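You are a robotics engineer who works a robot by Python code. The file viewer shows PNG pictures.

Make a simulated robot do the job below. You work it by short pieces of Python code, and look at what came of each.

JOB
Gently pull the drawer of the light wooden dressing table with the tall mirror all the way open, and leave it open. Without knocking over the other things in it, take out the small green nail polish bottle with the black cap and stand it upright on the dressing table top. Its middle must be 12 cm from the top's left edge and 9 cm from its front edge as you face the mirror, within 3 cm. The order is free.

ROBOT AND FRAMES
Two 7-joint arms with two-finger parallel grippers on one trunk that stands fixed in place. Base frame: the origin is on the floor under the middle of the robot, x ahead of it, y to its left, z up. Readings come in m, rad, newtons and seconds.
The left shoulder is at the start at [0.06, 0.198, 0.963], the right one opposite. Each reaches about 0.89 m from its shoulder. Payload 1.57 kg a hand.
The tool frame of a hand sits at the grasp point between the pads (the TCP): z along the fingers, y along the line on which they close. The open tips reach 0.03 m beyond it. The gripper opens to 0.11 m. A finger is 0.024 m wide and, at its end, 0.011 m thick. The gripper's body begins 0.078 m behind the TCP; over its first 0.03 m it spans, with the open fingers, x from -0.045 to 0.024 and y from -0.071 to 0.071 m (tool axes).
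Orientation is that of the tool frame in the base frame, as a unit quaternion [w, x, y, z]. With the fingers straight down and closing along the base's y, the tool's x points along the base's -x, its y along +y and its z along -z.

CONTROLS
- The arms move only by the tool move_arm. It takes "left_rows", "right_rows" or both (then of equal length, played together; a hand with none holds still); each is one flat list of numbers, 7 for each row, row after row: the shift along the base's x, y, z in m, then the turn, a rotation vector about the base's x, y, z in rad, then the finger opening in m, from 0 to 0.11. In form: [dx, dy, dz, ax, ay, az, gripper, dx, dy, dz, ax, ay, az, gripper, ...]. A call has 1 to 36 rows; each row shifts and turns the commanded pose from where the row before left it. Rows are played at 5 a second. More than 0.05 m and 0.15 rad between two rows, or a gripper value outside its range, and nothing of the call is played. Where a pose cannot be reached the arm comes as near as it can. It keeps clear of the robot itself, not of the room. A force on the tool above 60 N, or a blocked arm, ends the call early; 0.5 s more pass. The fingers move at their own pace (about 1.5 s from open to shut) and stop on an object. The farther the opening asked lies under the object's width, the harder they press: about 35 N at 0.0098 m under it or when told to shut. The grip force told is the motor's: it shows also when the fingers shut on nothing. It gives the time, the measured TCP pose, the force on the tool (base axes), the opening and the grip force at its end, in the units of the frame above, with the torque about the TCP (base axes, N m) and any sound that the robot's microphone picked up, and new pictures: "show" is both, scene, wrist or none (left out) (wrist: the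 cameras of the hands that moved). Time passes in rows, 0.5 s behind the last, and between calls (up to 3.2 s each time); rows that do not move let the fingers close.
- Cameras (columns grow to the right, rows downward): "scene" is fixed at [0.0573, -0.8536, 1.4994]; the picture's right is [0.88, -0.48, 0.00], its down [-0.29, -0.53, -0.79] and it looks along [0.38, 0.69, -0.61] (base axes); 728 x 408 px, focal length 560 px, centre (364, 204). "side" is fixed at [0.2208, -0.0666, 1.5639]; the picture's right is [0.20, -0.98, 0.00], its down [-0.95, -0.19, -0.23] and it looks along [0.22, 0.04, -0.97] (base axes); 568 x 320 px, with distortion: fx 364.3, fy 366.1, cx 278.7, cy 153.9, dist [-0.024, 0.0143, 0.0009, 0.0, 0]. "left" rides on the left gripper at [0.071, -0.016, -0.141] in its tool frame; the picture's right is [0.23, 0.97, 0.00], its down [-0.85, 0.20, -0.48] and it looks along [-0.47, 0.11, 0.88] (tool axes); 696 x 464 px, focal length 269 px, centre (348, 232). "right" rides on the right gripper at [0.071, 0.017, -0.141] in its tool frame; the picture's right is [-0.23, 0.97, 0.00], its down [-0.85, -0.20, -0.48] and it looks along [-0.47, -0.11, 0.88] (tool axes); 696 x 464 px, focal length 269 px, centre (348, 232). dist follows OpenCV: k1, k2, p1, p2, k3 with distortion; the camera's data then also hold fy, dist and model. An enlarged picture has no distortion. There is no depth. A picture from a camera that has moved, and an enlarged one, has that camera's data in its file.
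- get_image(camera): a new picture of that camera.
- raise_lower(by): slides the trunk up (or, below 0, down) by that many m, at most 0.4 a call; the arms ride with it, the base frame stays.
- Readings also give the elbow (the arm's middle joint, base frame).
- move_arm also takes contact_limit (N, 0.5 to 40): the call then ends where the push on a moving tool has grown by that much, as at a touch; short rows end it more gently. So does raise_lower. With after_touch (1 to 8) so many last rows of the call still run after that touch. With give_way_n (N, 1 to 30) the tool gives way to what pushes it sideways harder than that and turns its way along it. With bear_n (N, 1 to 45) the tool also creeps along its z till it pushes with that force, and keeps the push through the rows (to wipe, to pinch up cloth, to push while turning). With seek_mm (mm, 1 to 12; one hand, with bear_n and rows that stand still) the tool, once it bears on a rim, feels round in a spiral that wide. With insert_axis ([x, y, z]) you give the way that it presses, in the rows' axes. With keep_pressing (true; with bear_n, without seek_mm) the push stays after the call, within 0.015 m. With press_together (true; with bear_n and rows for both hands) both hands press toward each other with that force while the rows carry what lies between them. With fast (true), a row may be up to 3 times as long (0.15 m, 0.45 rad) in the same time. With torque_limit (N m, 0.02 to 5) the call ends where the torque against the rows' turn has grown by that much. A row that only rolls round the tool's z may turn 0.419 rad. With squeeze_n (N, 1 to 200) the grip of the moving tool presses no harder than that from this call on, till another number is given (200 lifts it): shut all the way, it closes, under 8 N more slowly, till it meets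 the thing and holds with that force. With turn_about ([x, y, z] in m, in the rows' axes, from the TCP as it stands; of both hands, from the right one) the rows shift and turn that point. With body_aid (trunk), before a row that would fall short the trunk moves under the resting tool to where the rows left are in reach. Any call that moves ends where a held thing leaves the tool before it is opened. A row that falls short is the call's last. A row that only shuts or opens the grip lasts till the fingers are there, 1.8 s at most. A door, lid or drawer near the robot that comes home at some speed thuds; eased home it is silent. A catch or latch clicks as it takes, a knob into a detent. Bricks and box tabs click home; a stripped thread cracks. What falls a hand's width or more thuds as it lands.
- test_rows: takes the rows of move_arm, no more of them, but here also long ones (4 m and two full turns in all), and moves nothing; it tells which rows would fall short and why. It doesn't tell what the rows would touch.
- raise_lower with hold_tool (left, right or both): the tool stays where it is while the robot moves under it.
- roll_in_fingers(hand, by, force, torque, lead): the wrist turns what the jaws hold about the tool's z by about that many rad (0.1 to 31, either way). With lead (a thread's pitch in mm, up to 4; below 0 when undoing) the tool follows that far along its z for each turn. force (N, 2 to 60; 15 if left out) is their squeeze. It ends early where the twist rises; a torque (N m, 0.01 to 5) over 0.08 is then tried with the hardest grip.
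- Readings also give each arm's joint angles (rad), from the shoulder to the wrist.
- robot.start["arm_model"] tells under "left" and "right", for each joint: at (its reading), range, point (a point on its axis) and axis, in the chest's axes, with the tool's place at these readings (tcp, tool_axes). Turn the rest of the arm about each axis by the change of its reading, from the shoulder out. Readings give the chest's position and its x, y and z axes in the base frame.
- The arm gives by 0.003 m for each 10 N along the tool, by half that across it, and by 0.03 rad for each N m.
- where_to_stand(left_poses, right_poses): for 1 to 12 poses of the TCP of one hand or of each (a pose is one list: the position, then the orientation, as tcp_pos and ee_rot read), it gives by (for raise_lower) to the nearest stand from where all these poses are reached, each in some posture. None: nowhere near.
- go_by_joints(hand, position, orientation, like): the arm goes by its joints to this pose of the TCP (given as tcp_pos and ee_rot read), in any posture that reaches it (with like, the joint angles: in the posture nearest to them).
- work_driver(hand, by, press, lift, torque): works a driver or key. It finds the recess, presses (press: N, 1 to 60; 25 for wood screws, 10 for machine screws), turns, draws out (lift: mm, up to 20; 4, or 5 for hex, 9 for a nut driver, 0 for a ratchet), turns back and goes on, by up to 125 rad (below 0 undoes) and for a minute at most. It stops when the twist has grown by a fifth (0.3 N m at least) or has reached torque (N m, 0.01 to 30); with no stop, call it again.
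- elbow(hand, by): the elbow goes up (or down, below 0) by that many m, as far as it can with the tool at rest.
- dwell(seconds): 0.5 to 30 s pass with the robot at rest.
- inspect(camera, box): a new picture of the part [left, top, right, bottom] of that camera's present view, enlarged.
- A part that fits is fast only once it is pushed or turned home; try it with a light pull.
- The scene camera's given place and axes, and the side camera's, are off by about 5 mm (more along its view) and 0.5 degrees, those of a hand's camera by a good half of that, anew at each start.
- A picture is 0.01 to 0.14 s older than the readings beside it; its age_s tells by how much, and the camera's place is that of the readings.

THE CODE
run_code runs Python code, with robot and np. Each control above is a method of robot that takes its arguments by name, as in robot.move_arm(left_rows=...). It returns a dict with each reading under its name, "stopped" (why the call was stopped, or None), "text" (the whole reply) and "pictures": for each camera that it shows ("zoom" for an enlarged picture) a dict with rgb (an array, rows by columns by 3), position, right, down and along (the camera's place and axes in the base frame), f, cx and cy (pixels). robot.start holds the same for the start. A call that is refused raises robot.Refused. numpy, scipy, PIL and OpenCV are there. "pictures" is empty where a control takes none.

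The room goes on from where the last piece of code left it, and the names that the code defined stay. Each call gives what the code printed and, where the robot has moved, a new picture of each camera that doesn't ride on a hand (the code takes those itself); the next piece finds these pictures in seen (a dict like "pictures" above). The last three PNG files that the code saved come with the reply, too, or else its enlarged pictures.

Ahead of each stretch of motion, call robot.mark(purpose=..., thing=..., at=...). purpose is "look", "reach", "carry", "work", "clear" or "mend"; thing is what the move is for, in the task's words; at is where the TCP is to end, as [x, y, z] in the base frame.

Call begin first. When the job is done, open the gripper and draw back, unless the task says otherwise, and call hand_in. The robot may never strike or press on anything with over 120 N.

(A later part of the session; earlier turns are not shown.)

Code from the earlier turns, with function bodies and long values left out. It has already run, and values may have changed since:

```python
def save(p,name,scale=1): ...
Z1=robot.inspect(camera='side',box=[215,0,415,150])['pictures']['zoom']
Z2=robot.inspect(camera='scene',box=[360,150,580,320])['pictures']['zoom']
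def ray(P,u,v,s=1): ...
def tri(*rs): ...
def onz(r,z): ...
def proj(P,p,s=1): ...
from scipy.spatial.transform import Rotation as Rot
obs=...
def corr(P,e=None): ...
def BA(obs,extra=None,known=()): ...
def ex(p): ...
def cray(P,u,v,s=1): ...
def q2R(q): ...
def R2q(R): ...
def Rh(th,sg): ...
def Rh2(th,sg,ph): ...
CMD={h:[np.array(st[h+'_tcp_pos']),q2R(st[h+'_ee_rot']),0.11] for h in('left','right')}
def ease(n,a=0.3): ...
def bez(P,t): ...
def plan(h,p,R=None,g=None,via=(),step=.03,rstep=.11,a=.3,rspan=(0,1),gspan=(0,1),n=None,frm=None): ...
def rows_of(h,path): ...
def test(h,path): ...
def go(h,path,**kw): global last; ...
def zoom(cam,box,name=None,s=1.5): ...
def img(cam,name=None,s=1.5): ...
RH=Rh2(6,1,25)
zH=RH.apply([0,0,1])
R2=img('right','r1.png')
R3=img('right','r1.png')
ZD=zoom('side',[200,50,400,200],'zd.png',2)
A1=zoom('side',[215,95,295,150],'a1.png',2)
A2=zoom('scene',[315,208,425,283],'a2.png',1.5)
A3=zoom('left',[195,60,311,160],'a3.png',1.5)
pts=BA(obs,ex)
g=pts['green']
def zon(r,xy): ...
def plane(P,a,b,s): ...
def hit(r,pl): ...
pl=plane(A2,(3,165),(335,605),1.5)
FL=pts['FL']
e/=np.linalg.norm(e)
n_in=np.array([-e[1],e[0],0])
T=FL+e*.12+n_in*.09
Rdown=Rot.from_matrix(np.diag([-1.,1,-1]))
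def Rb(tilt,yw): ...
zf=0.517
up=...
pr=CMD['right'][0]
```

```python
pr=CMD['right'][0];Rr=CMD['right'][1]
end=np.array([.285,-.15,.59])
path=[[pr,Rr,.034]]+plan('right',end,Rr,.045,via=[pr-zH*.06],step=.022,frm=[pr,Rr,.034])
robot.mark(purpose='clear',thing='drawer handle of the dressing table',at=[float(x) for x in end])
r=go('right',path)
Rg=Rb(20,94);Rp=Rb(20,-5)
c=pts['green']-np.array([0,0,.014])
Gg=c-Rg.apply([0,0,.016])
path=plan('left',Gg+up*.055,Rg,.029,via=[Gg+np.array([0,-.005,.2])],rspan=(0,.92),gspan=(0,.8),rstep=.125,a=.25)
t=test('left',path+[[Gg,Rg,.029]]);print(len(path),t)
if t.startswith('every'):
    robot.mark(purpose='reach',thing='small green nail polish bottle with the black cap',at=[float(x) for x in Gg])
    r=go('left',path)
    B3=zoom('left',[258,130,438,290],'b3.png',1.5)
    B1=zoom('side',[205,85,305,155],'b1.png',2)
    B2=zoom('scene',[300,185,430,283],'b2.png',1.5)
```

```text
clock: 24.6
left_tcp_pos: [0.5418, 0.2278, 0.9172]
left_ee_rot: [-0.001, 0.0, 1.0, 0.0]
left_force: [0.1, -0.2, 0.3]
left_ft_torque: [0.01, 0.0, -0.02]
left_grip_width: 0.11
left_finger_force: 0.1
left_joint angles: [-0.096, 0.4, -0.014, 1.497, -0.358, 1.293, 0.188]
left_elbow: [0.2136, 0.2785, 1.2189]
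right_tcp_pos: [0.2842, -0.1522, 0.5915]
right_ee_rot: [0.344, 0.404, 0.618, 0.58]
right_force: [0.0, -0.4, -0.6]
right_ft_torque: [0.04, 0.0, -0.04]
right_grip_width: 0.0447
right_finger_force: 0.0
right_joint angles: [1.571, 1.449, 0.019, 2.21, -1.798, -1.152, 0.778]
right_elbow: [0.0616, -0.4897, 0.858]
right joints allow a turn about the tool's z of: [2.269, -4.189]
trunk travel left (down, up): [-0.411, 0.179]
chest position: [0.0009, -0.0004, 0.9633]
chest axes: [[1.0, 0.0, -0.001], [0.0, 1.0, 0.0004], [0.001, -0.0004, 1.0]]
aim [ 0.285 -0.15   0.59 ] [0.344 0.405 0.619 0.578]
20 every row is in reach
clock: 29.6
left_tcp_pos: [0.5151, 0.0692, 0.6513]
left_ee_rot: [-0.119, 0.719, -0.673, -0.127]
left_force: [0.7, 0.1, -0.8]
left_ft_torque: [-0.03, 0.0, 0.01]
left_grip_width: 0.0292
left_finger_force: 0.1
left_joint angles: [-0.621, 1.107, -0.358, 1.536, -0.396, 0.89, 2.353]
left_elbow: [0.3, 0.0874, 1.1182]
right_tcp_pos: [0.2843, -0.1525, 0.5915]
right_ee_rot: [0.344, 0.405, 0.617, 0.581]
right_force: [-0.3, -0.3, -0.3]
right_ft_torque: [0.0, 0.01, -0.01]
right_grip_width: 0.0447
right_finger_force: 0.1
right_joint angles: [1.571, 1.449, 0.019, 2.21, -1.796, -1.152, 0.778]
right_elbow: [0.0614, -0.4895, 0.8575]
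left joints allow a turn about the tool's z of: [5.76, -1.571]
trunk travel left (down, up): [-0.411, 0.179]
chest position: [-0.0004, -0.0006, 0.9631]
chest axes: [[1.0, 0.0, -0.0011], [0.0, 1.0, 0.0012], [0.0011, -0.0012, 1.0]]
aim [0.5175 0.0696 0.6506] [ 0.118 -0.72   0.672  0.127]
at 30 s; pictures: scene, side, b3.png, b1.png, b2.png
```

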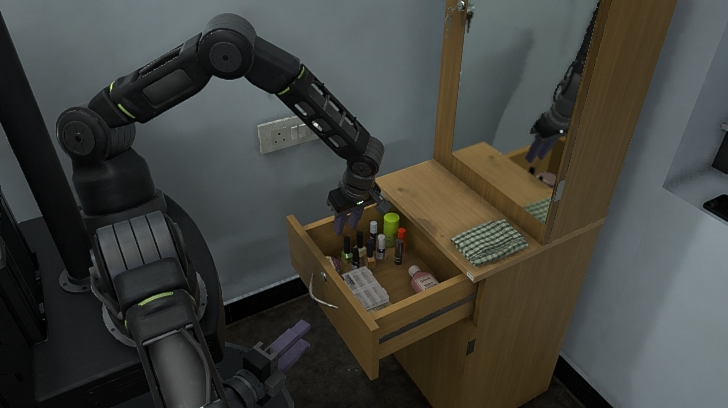

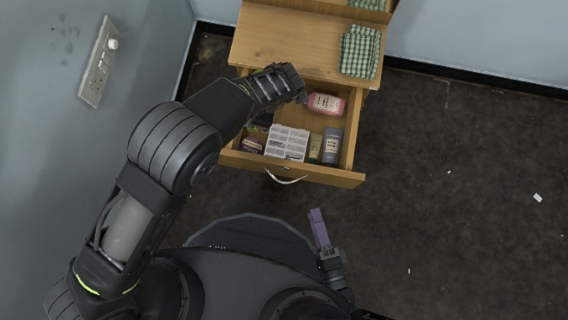

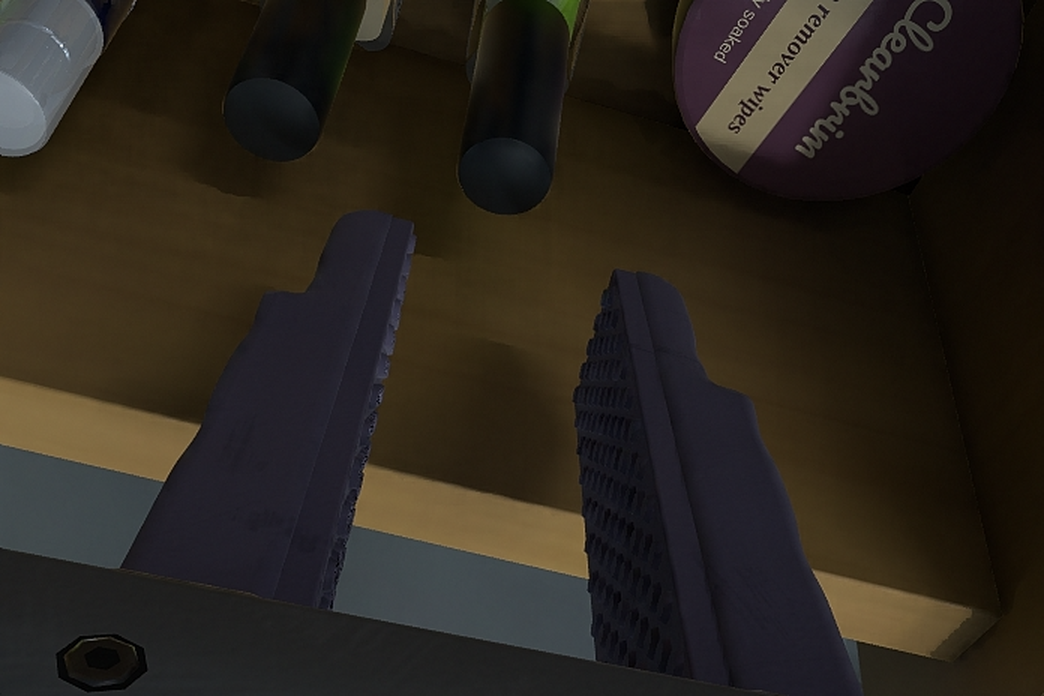

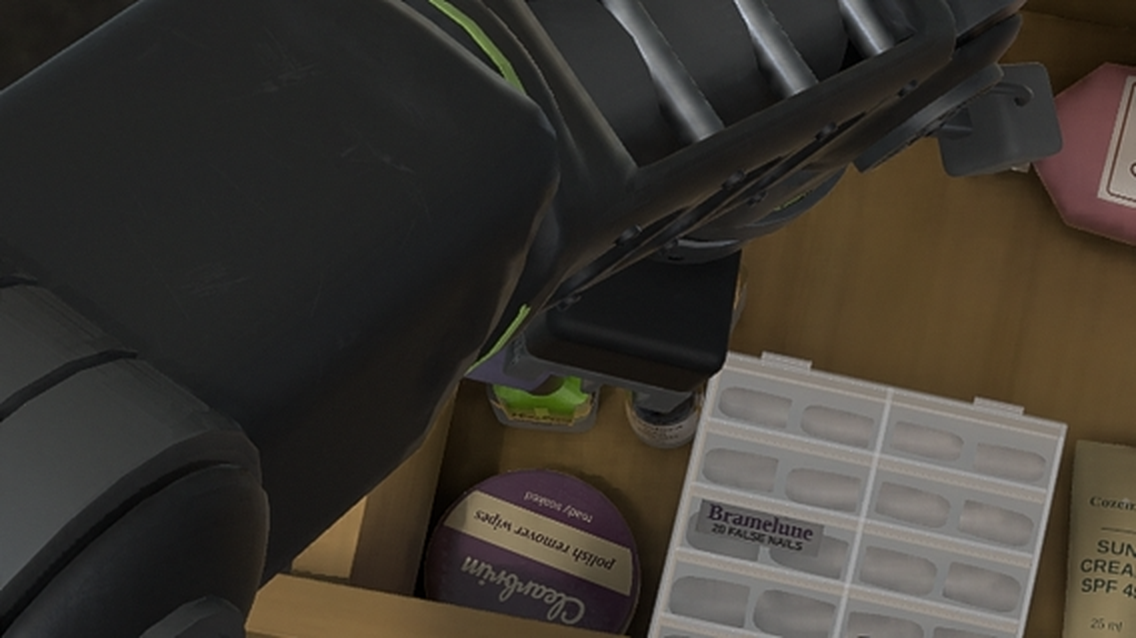

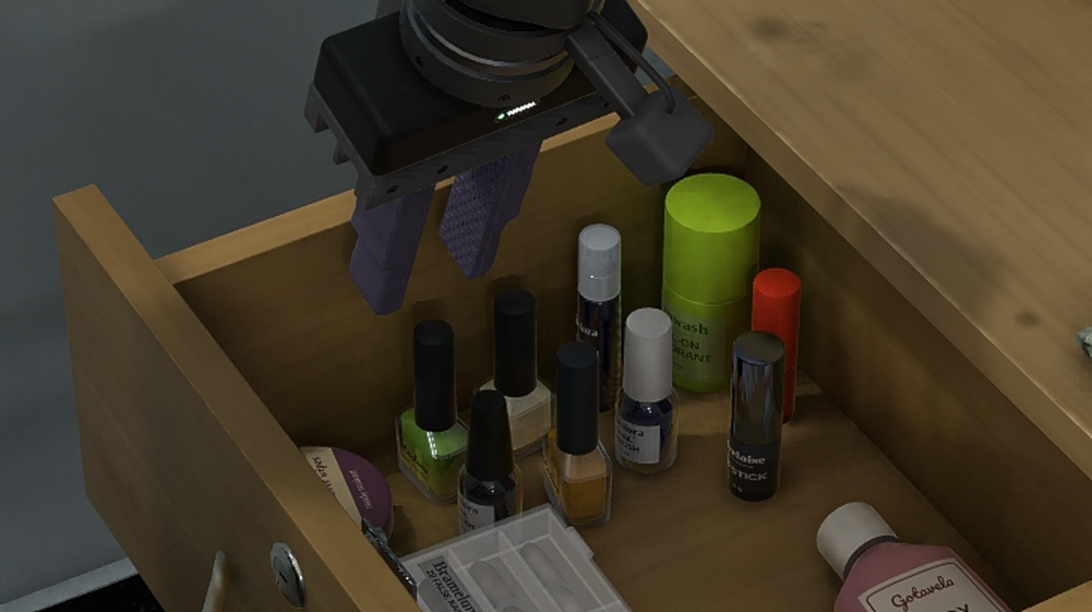

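```python
tp=np.array(last['left_tcp_pos']);Rt=q2R(last['left_ee_rot'])
print('scene check',proj(corr(B2),pts['green'],1.5))
for n_ in('green','beige'):print(n_,proj(corr(B3),pts[n_],1.5),proj(B3,pts[n_],1.5))
for sy in(-1,1):
    c_=tp+Rt.apply([.012,sy*.0146,.03]);print(sy,proj(corr(B3),c_,1.5),proj(B3,c_,1.5),proj(corr(B2),c_,1.5))
obs['green'].append((B3,505,176,1.5));obs['beige'].append((B3,272,119,1.5))
pts=BA(obs,ex)
for sy in(-1,1):
    c_=tp+Rt.apply([.012,sy*.0146,.03]);print(sy,proj(corr(B3),c_,1.5),proj(corr(B2),c_,1.5))
print('cap in tool',Rt.inv().apply(pts['green']-tp),Rt.inv().apply(pts['beige']-tp))
```

```text
scene check [433.37782358 331.59488808]
green [511.75432031 176.82497427] [528.23568193 204.04147723]
beige [279.97356707 120.3776356 ] [300.56712036 148.80471015]
-1 [427.12367371 219.88216717] [447.12497836 249.18296007] [467.92117069 282.09654757]
1 [616.38346296 262.57529829] [632.36239827 290.2710928 ] [403.18242443 309.01069668]
scene [-0.0013  0.0018  0.0035 -0.0018 -0.0022  0.0046]
side [-0.002  -0.0005  0.0022 -0.0031 -0.0016 -0.0045]
left [ 0.0032  0.0033  0.0038 -0.0042  0.0016 -0.0012]
right [-0.0008 -0.0002 -0.0019  0.0006 -0.0024 -0.0001]
hL [0.6581 0.0194 0.5837] [0.0009 0.0006 0.0011]
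hR [ 0.6604 -0.1029  0.5837] [0.0009 0.0006 0.0011]
knot [ 0.6625 -0.1079  0.6774] [0.0009 0.0007 0.0011]
FL [0.6398 0.159  0.6774] [0.0008 0.0007 0.001 ]
FLb [0.6397 0.1589 0.6606] [0.0008 0.0007 0.0011]
FR [ 0.6472 -0.2451  0.6775] [0.0011 0.0009 0.0011]
FRb [ 0.6472 -0.2452  0.6605] [0.0011 0.0009 0.0012]
gapL [0.657  0.157  0.4965] [0.001  0.0009 0.0016]
dh [0.6565 0.1181 0.4643] [0.0011 0.0008 0.0016]
knot2 [0.6744 0.0855 0.6774] [0.0011 0.001  0.0012]
lock [ 0.657  -0.0417  0.6257] [0.0011 0.0006 0.001 ]
green [0.5174 0.0756 0.5945] [0.0007 0.0005 0.0011]
beige [0.5574 0.0821 0.5883] [0.0006 0.0005 0.0012]
orange [0.5599 0.0362 0.594 ] [0.0007 0.0006 0.0014]
dark [0.5212 0.0367 0.587 ] [0.0007 0.0006 0.0014]
white [0.5977 0.0458 0.5874] [0.0008 0.0006 0.0014]
perf [0.5972 0.0838 0.6043] [0.0007 0.0006 0.0015]
lip [0.6261 0.0093 0.5907] [0.0008 0.0007 0.0014]
cost 14.25551750317434 87
-1 [422.1013437  217.38213232] [467.50683977 282.68001565]
1 [611.77246867 260.16071981] [402.80226778 309.60315184]
cap in tool [ 0.01366537 -0.0027406   0.05551918] [ 0.01217573 -0.04307945  0.06265695]
at 30 s; pictures: none, as the robot has not moved
```

```python
CMD['left'][0]=tp.copy()
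c=pts['green']-np.array([0,0,.014])
Gg=c-Rg.apply([0,0,.014])
robot.mark(purpose='reach',thing='small green nail polish bottle with the black cap',at=[float(x) for x in Gg])
r=go('left',plan('left',Gg,via=[Gg+up*.035],step=.011))
C3=zoom('left',[258,130,438,290],'b3.png',1.5)
C2=zoom('scene',[300,185,430,283],'b2.png',1.5)
tp=np.array(last['left_tcp_pos']);Rt=q2R(last['left_ee_rot'])
print('cap in tool',Rt.inv().apply(pts['green']-tp))
```

```text
clock: 31.5
left_tcp_pos: [0.5189, 0.0701, 0.5948]
left_ee_rot: [-0.119, 0.719, -0.673, -0.127]
left_force: [0.5, 0.9, -0.4]
left_ft_torque: [-0.02, -0.02, 0.0]
left_grip_width: 0.0292
left_finger_force: 0.1
left_joint angles: [-0.565, 1.244, -0.34, 1.461, -0.419, 0.82, 2.386]
left_elbow: [0.3255, 0.0785, 1.0795]
right_tcp_pos: [0.2843, -0.1525, 0.5915]
right_ee_rot: [0.344, 0.405, 0.617, 0.581]
right_force: [0.9, 1.1, -0.7]
right_ft_torque: [0.01, 0.0, -0.01]
right_grip_width: 0.0447
right_finger_force: 0.1
right_joint angles: [1.571, 1.45, 0.019, 2.21, -1.796, -1.152, 0.778]
right_elbow: [0.0605, -0.4897, 0.8578]
left joints allow a turn about the tool's z of: [5.76, -1.396]
trunk travel left (down, up): [-0.411, 0.179]
chest position: [-0.0004, -0.0006, 0.9636]
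chest axes: [[1.0, 0.0, -0.0012], [0.0, 1.0, 0.0012], [0.0012, -0.0012, 1.0]]
aim [0.5178 0.0708 0.5936] [ 0.118 -0.72   0.672  0.127]
cap in tool [-0.0050915   0.00110034  0.00221884]
at 32 s; pictures: scene, side, b3.png, b2.png
```

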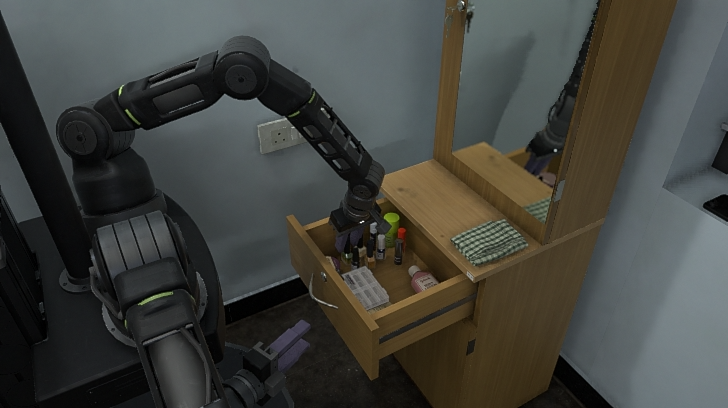

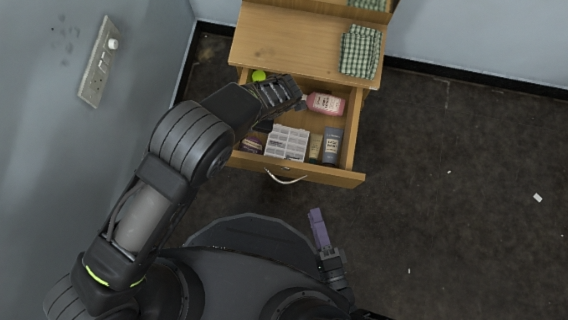

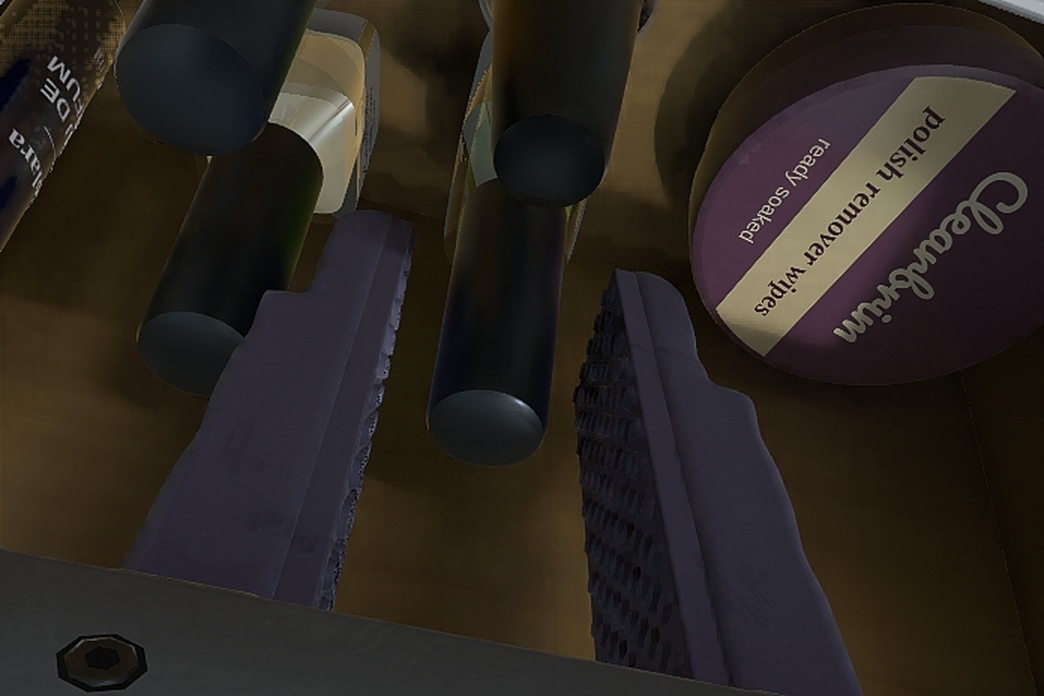

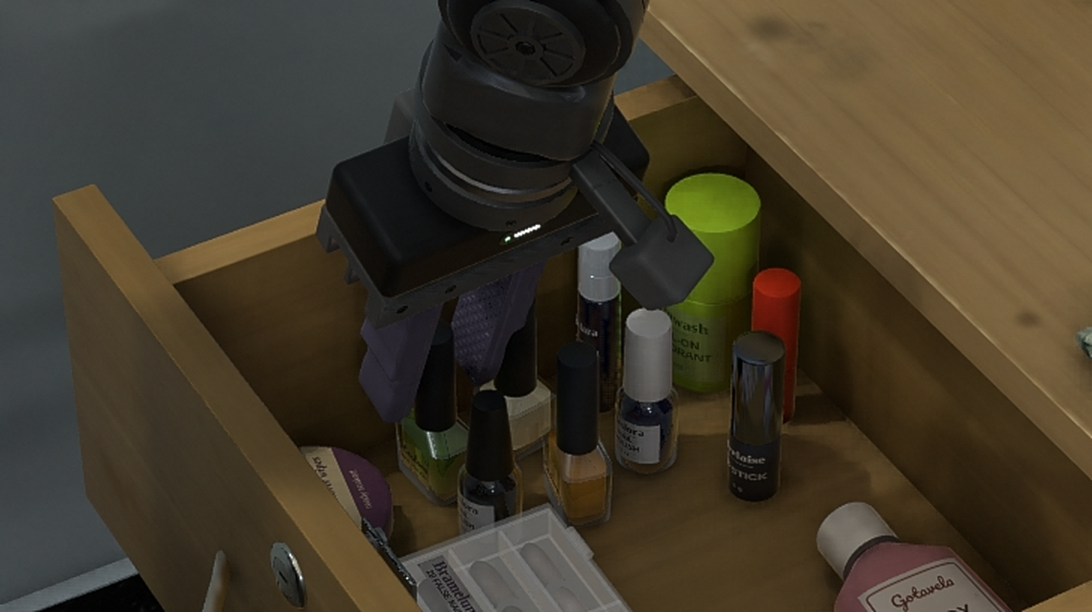

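```python
r=go('left',[[CMD['left'][0]+np.array([-.0008,0,0]),Rg,0.0]],squeeze_n=15)
D3=zoom('left',[258,130,438,290],'b3.png',1.5)
D2=zoom('scene',[300,185,430,283],'b2.png',1.5)
tp=np.array(last['left_tcp_pos']);Rt=q2R(last['left_ee_rot'])
FL=pts['FL'];e=(pts['FR']-FL);e[2]=0;e/=np.linalg.norm(e);n_in=np.array([-e[1],e[0],0])
T=FL+e*.12+n_in*.09
bot_t=Rt.inv().apply(np.r_[pts['green'][:2],zf]-tp)
Gp=T-Rp.apply(bot_t);print(T,Gp)
pa=CMD['left'][0]
carry=plan('left',Gp+up*.012,Rp,0,via=[pa+up*.12,pa+up*.18,pa+up*.23,pa+up*.26,Gp+up*.075],rspan=(.26,.96),step=.02,rstep=.11,a=.25)
print(len(carry),test('left',carry+[[Gp,Rp,0]]))
for p,R,_ in carry:print((p+R.apply(bot_t)).round(3),end=' ')
```

```text
clock: 33.1
left_tcp_pos: [0.5174, 0.0702, 0.5942]
left_ee_rot: [-0.12, 0.72, -0.672, -0.126]
left_force: [0.4, 1.2, 0.5]
left_ft_torque: [-0.02, 0.0, -0.01]
left_grip_width: 0.0155
left_finger_force: 13.4
left_joint angles: [-0.572, 1.241, -0.342, 1.47, -0.421, 0.815, 2.391]
left_elbow: [0.3217, 0.0778, 1.0804]
right_tcp_pos: [0.2843, -0.1525, 0.5915]
right_ee_rot: [0.344, 0.405, 0.617, 0.581]
right_force: [-1.2, -0.4, 0.2]
right_ft_torque: [0.0, -0.02, 0.0]
right_grip_width: 0.0447
right_finger_force: 0.1
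right_joint angles: [1.571, 1.45, 0.019, 2.21, -1.796, -1.152, 0.778]
right_elbow: [0.0605, -0.4897, 0.8578]
left joints allow a turn about the tool's z of: [5.76, -1.396]
trunk travel left (down, up): [-0.411, 0.179]
chest position: [-0.0004, -0.0006, 0.9636]
chest axes: [[1.0, 0.0, -0.0012], [0.0, 1.0, 0.0012], [0.0012, -0.0012, 1.0]]
aim [0.517  0.0708 0.5936] [ 0.118 -0.72   0.672  0.127]
[0.73198809 0.04067835 0.67737666] [0.72672646 0.04127457 0.75458106]
30 every row is in reach
[0.517 0.076 0.518] [0.517 0.076 0.522] [0.517 0.076 0.528] [0.517 0.076 0.537] [0.517 0.076 0.548] [0.517 0.076 0.562] [0.517 0.076 0.579] [0.517 0.076 0.598] [0.517 0.076 0.617] [0.517 0.076 0.636] [0.519 0.076 0.655] [0.521 0.076 0.675] [0.524 0.075 0.693] [0.531 0.074 0.711] [0.542 0.072 0.727] [0.558 0.07  0.738] [0.577 0.067 0.744] [0.596 0.064 0.747] [0.615 0.061 0.747] [0.634 0.057 0.745] [0.653 0.054 0.742] [0.672 0.051 0.737] [0.69  0.048 0.73 ] [0.704 0.045 0.723] [0.716 0.043 0.716] [0.724 0.042 0.708] [0.729 0.041 0.7  ] [0.731 0.041 0.694] [0.732 0.041 0.691] [0.732 0.041 0.689]
at 33 s; pictures: scene, side, b3.png, b2.png
```

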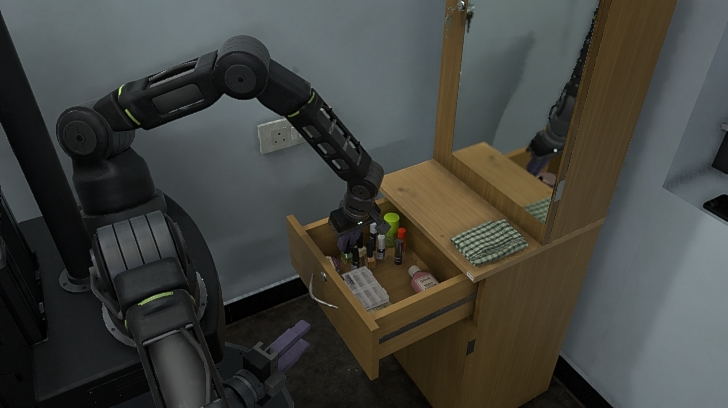

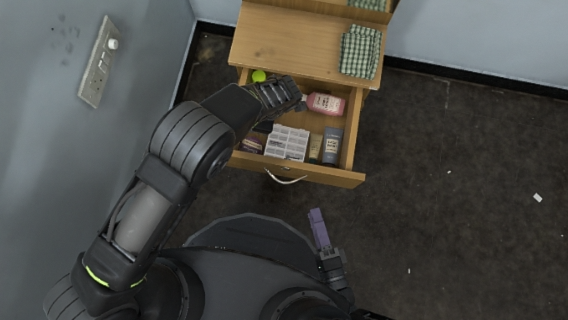

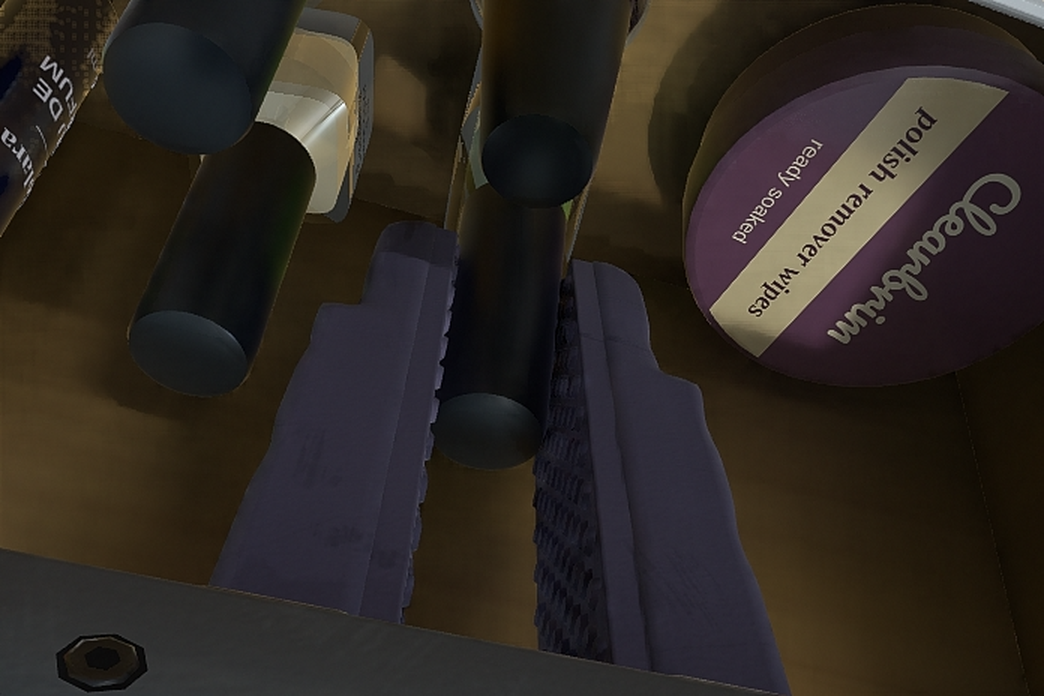

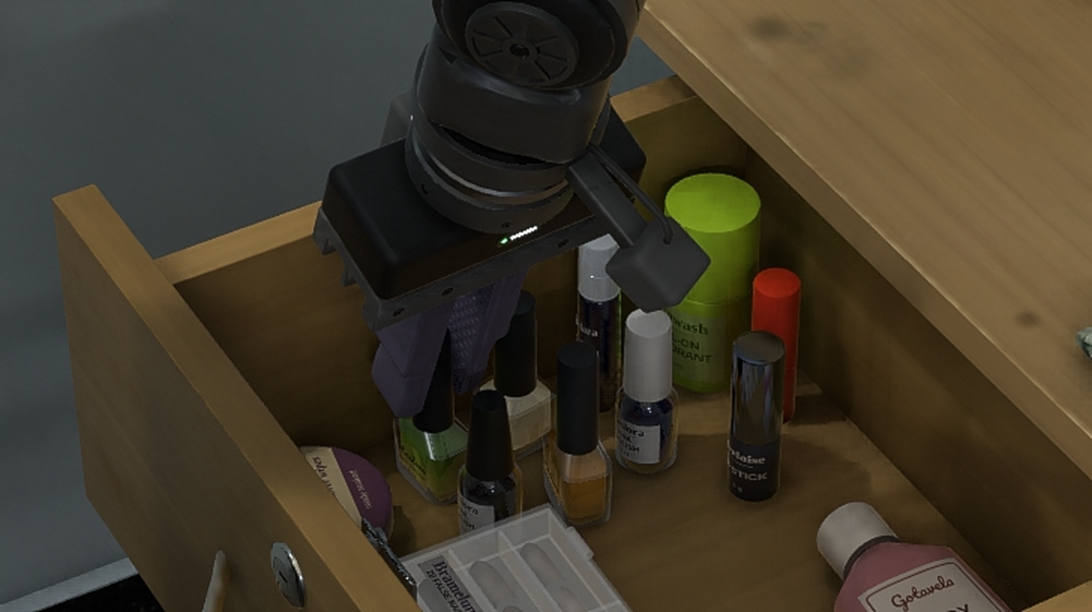

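```python
robot.mark(purpose='carry',thing='small green nail polish bottle with the black cap',at=[float(x) for x in Gp])
r=go('left',carry)
E3=img('left','e3.png')
E2=zoom('scene',[365,135,485,225],'e2.png',1.5)
E1=zoom('side',[200,0,400,150],'e1.png',2)
tp=np.array(last['left_tcp_pos']);Rt=q2R(last['left_ee_rot'])
b=tp+Rt.apply(bot_t);print(b,proj(corr(E2),b,1.5),proj(corr(E2),b+up*.032,1.5),proj(corr(E3),b,1.5))
```

```text
clock: 39.4
left_tcp_pos: [0.7272, 0.0418, 0.7662]
left_ee_rot: [0.172, 0.043, 0.984, -0.007]
left_force: [0.2, -0.5, -0.7]
left_ft_torque: [0.03, 0.01, -0.03]
left_grip_width: 0.0155
left_finger_force: 13.6
left_joint angles: [-0.215, 1.105, 0.084, 0.956, -0.595, 0.888, 0.433]
left_elbow: [0.3415, 0.1761, 1.0838]
right_tcp_pos: [0.2842, -0.1523, 0.5916]
right_ee_rot: [0.344, 0.405, 0.617, 0.581]
right_force: [-1.5, 0.2, 0.0]
right_ft_torque: [0.0, -0.01, 0.01]
right_grip_width: 0.0447
right_finger_force: 0.1
right_joint angles: [1.573, 1.447, 0.019, 2.213, -1.798, -1.152, 0.777]
right_elbow: [0.0625, -0.4899, 0.8582]
left joints allow a turn about the tool's z of: [3.491, -2.967]
trunk travel left (down, up): [-0.411, 0.179]
chest position: [0.0023, -0.001, 0.9633]
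chest axes: [[1.0, 0.0, -0.0015], [0.0, 1.0, 0.0009], [0.0015, -0.0009, 1.0]]
aim [0.7267 0.0413 0.7666] [ 0.173  0.043  0.984 -0.008]
[0.73223674 0.04130275 0.6889799 ] [583.02058651 364.38033639] [589.10297103 291.31081528] [527.6244665  231.36977569]
at 39 s; pictures: scene, side, e3.png, e2.png, e1.png
```

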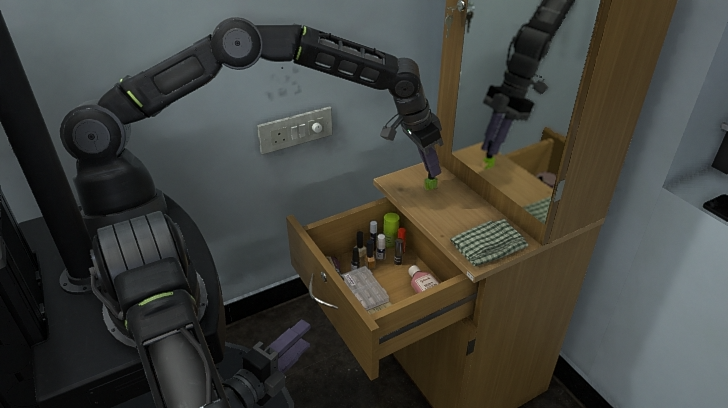

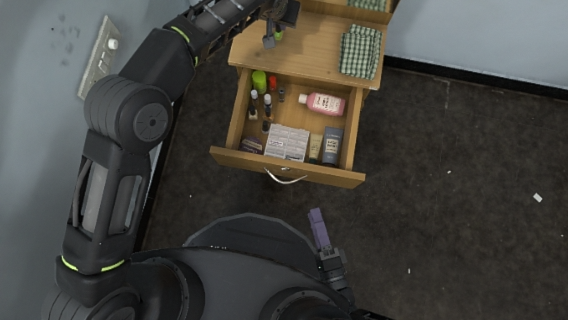

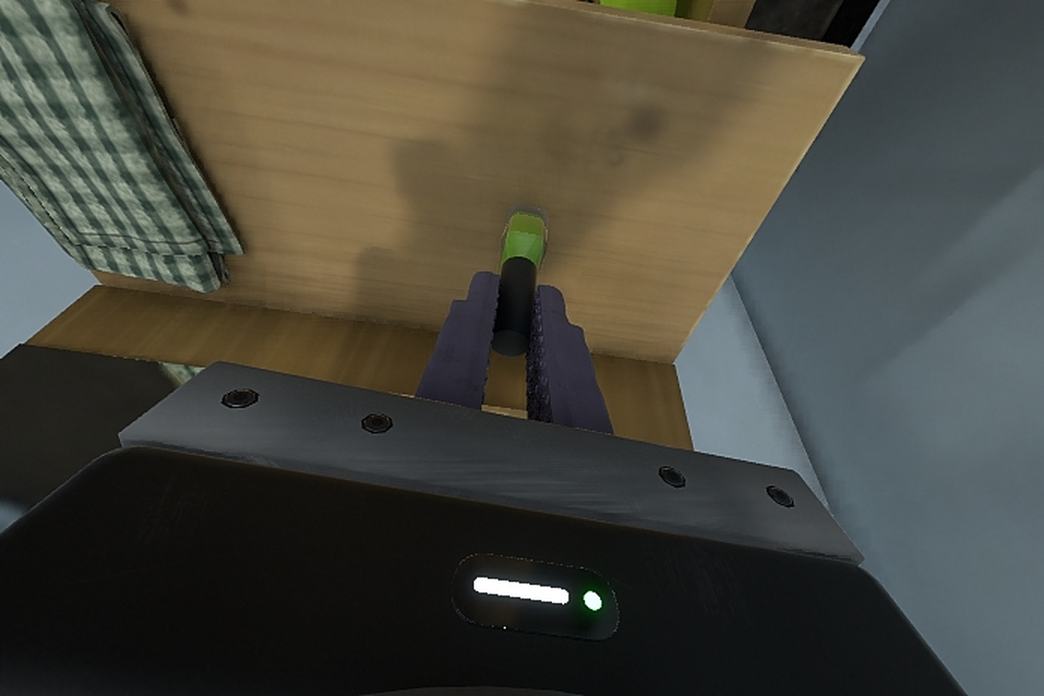

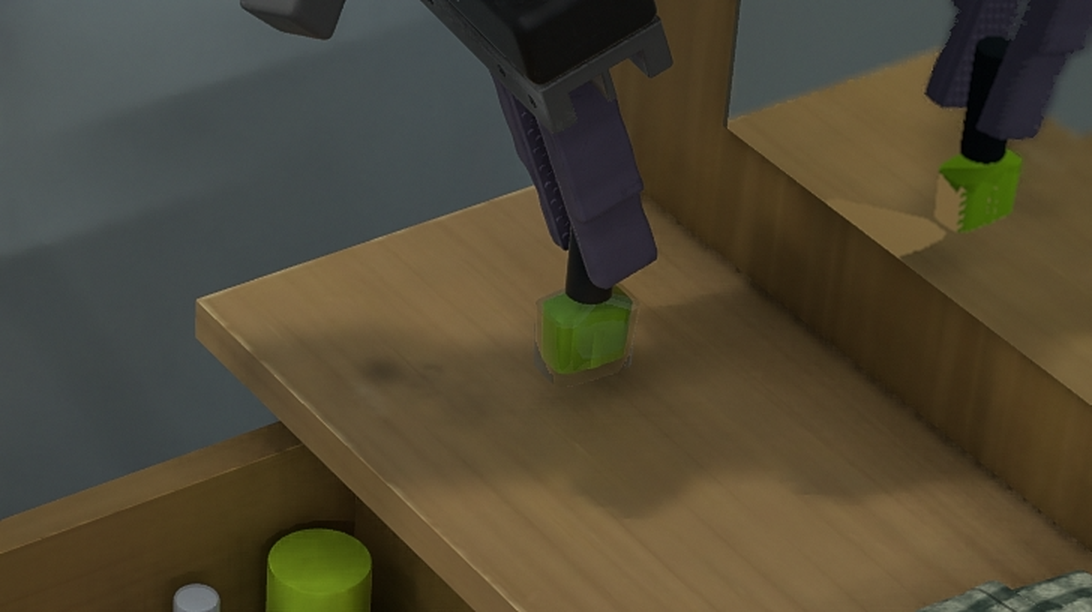

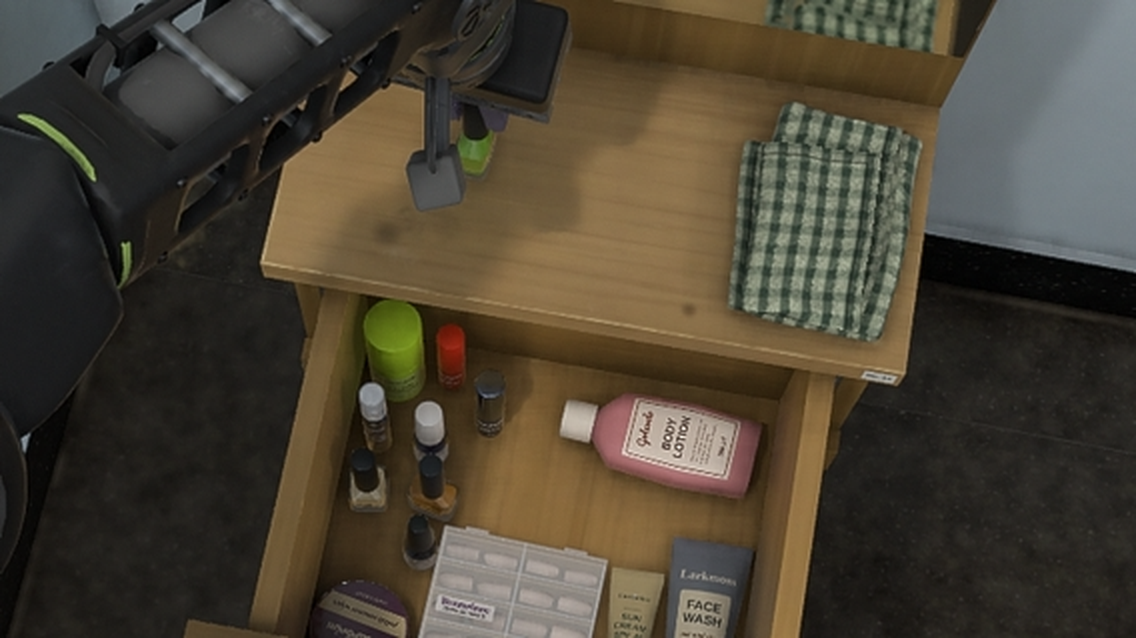

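```python
print('FL from hand cam',onz(cray(E3,864,57,1.5),T[2]))
pa=CMD['left'][0]
ds=np.cumsum([.003,.003,.002,.0015]+[.001]*8)
r=go('left',[[pa-up*d,Rp,0.0] for d in ds],contact_limit=3)
E2=zoom('scene',[365,135,485,225],'e2.png',1.5)
F3=zoom('left',[258,110,438,270],'b3.png',1.5)
```

```text
FL from hand cam [0.6413 0.1583 0.6774]
clock: 41.9
left_tcp_pos: [0.728, 0.0403, 0.7549]
left_ee_rot: [0.172, 0.042, 0.984, -0.006]
left_force: [-0.1, 0.6, -0.4]
left_ft_torque: [0.03, -0.01, -0.02]
left_grip_width: 0.0155
left_finger_force: 13.0
left_joint angles: [-0.213, 1.119, 0.075, 0.965, -0.599, 0.866, 0.442]
left_elbow: [0.3481, 0.1745, 1.0803]
right_tcp_pos: [0.2843, -0.1523, 0.5916]
right_ee_rot: [0.344, 0.405, 0.617, 0.581]
right_force: [-0.1, -0.1, 0.5]
right_ft_torque: [0.0, 0.0, -0.01]
right_grip_width: 0.0447
right_finger_force: 0.0
right_joint angles: [1.573, 1.447, 0.019, 2.213, -1.798, -1.152, 0.777]
right_elbow: [0.0625, -0.4899, 0.8582]
left joints allow a turn about the tool's z of: [3.491, -2.967]
trunk travel left (down, up): [-0.411, 0.179]
chest position: [0.0023, -0.001, 0.9633]
chest axes: [[1.0, 0.0, -0.0014], [0.0, 1.0, 0.0009], [0.0014, -0.0009, 1.0]]
stopped in row 10 (left hand): the force on the tool changed by as much as was asked; the commanded pose now lies on the row's line, as far along as the tool got
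aim [0.7267 0.0413 0.7491] [ 0.173  0.043  0.984 -0.008]
at 42 s; pictures: scene, side, e2.png, b3.png
```

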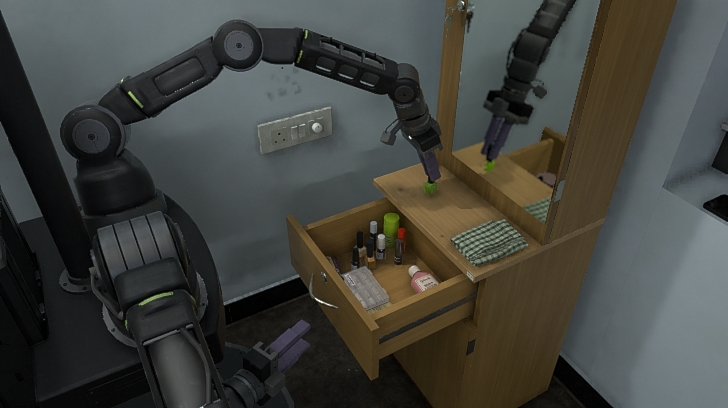

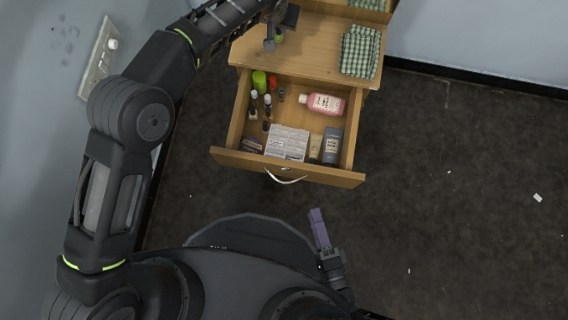

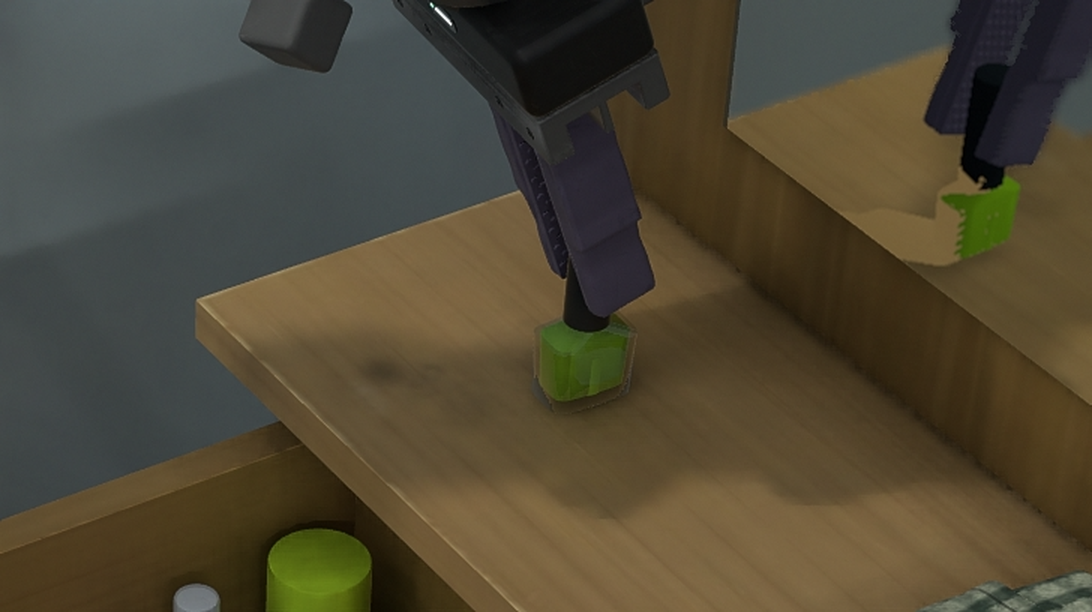

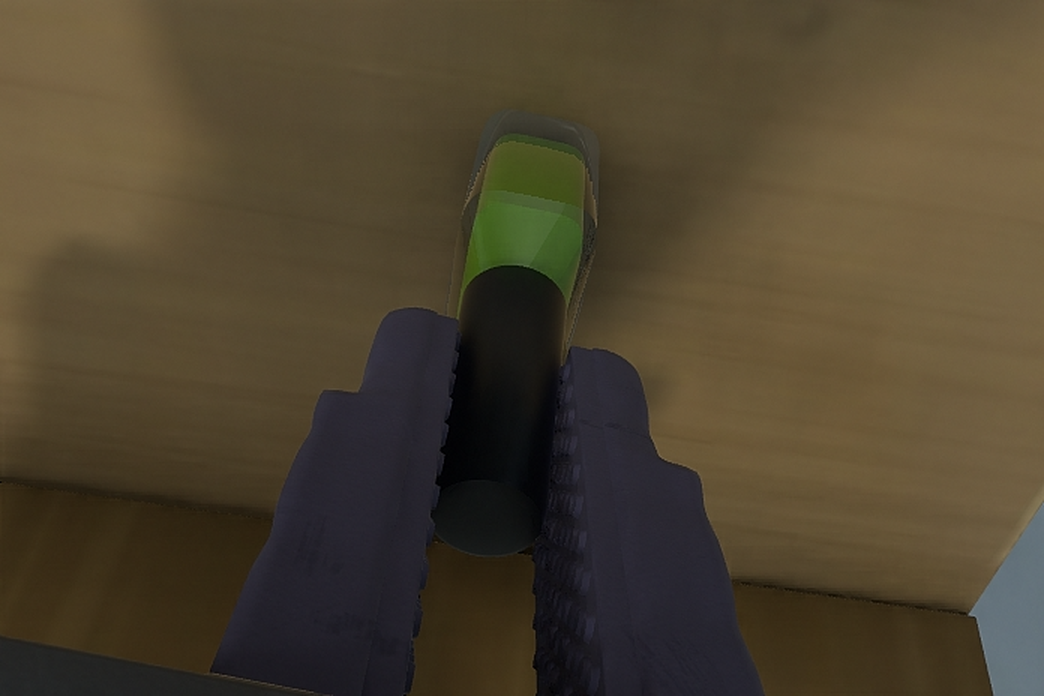

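```python
pa,Ra,_=CMD['left']
end=np.array([.62,.12,.87])
path=[[pa,Ra,.045]]+plan('left',end,Ra,.07,via=[pa-Ra.apply([0,0,.06]),pa-Ra.apply([0,0,.11])],step=.025,frm=[pa,Ra,.045])
t=test('left',path);print(t)
if t.startswith('every'):
    robot.mark(purpose='clear',thing='small green nail polish bottle with the black cap',at=[float(x) for x in end])
    r=go('left',path)
    F1=zoom('side',[190,0,400,200],'f1.png',2)
    F2=zoom('scene',[300,150,500,300],'f2.png',1.5)
    F4=zoom('side',[220,0,340,80],'f4.png',2)
```

```text
every row is in reach
clock: 45.4
left_tcp_pos: [0.6196, 0.1206, 0.8709]
left_ee_rot: [0.174, 0.043, 0.984, -0.008]
left_force: [0.1, 0.3, 0.0]
left_ft_torque: [-0.02, 0.0, -0.03]
left_grip_width: 0.0697
left_finger_force: 0.0
left_joint angles: [-0.18, 0.52, 0.068, 1.602, -0.572, 0.817, 0.44]
left_elbow: [0.2431, 0.251, 1.2106]
right_tcp_pos: [0.2843, -0.1522, 0.5917]
right_ee_rot: [0.344, 0.405, 0.617, 0.581]
right_force: [0.1, 0.1, -0.3]
right_ft_torque: [0.03, 0.0, 0.0]
right_grip_width: 0.0447
right_finger_force: 0.1
right_joint angles: [1.571, 1.447, 0.019, 2.213, -1.796, -1.152, 0.777]
right_elbow: [0.0586, -0.491, 0.8561]
left joints allow a turn about the tool's z of: [3.665, -3.665]
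trunk travel left (down, up): [-0.411, 0.179]
chest position: [0.0019, -0.0007, 0.9633]
chest axes: [[1.0, 0.0, -0.001], [0.0, 1.0, 0.0006], [0.001, -0.0006, 1.0]]
aim [0.62 0.12 0.87] [ 0.172  0.042  0.984 -0.006]
at 45 s; pictures: scene, side, f1.png, f2.png, f4.png
```

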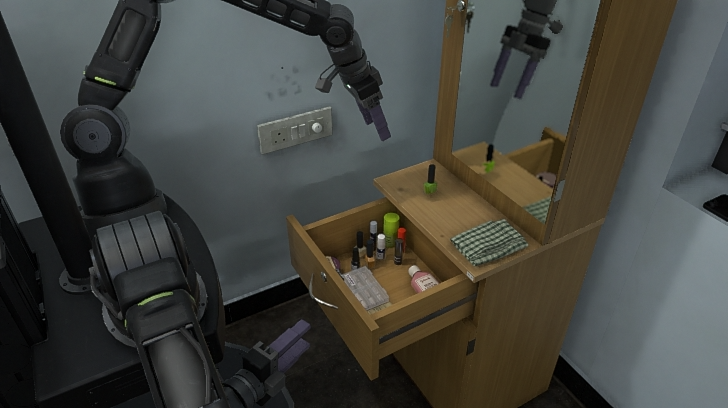

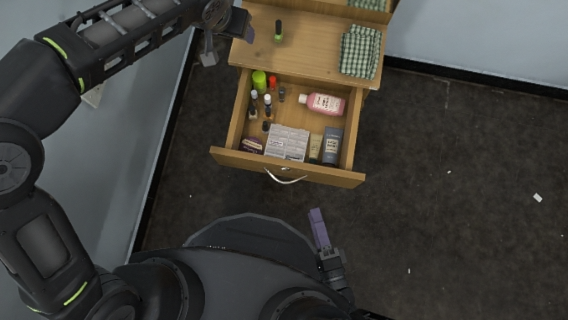

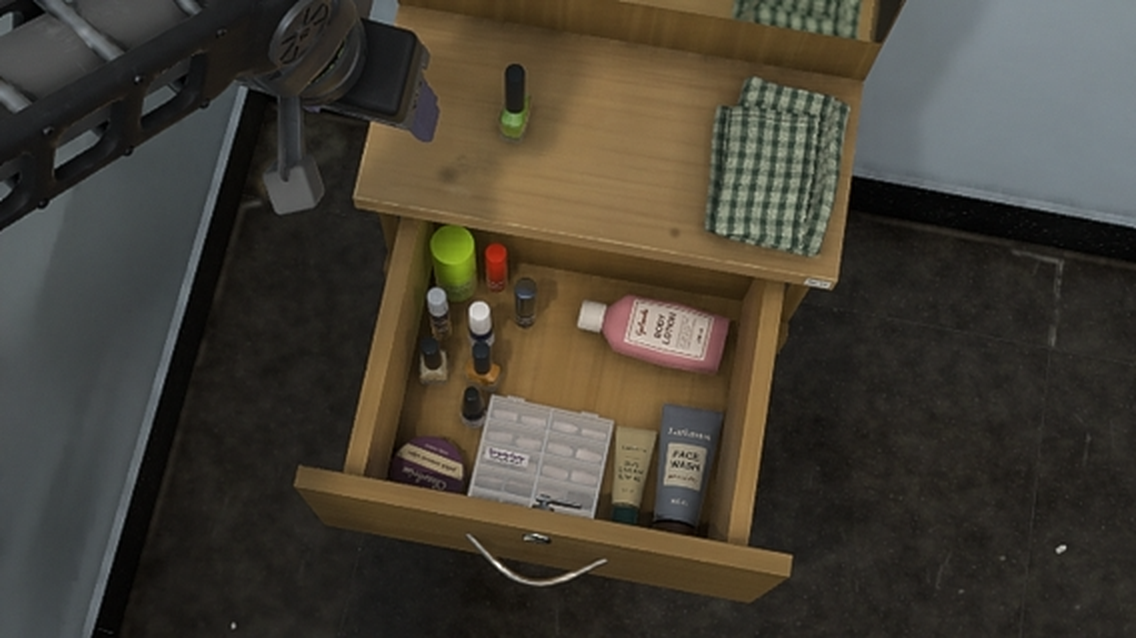

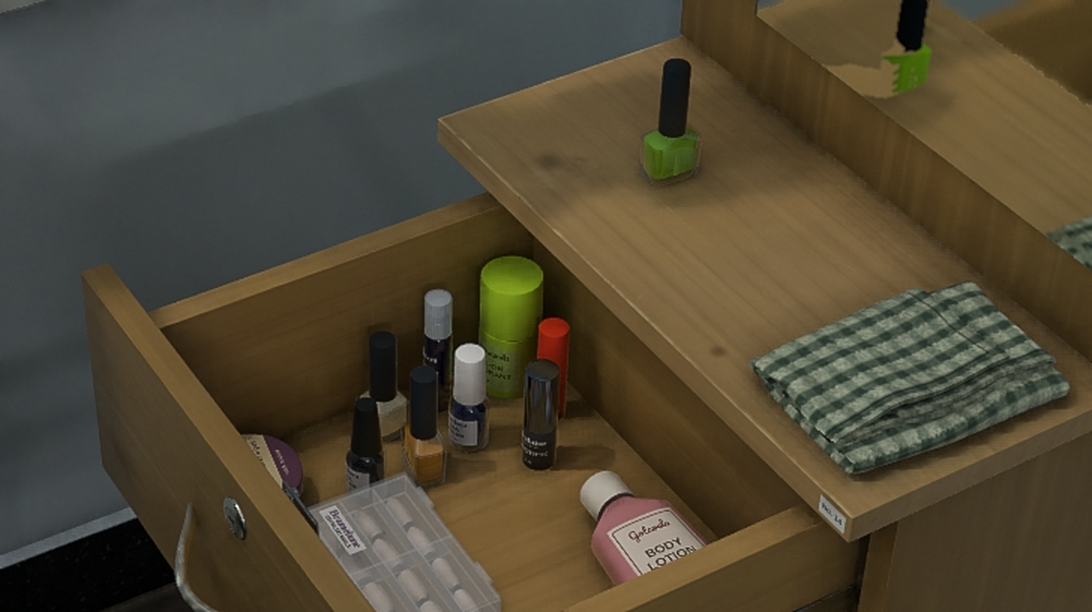

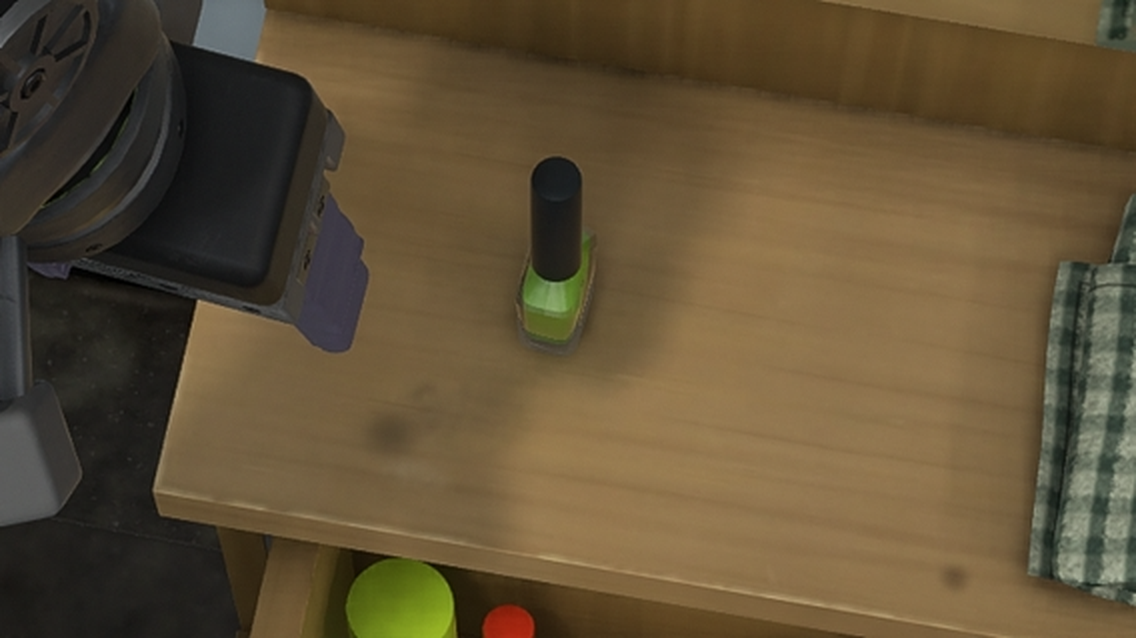

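```python
p,err=tri(cray(F4,556,179,2),cray(F2,677,66,1.5));print(p,err)
print('from left',(p-FL)@e,'from front',(p-FL)@n_in,'height',p[2]-FL[2])
h,err=tri(cray(F1,469,536,2),cray(F2,190,505,1.5));print('drawer travel',(pts['hL']-h)@n_in,err)
```

```text
[0.7313 0.0406 0.7555] [0.0002, 0.0002]
from left 0.12006578930781318 from front 0.08931059475683951 height 0.0781233353914198
drawer travel 0.26230035800454427 [0.0002, 0.0002]
at 45 s; pictures: none, as the robot has not moved
```

Request:
hand_in()

```text
Handed in.
```

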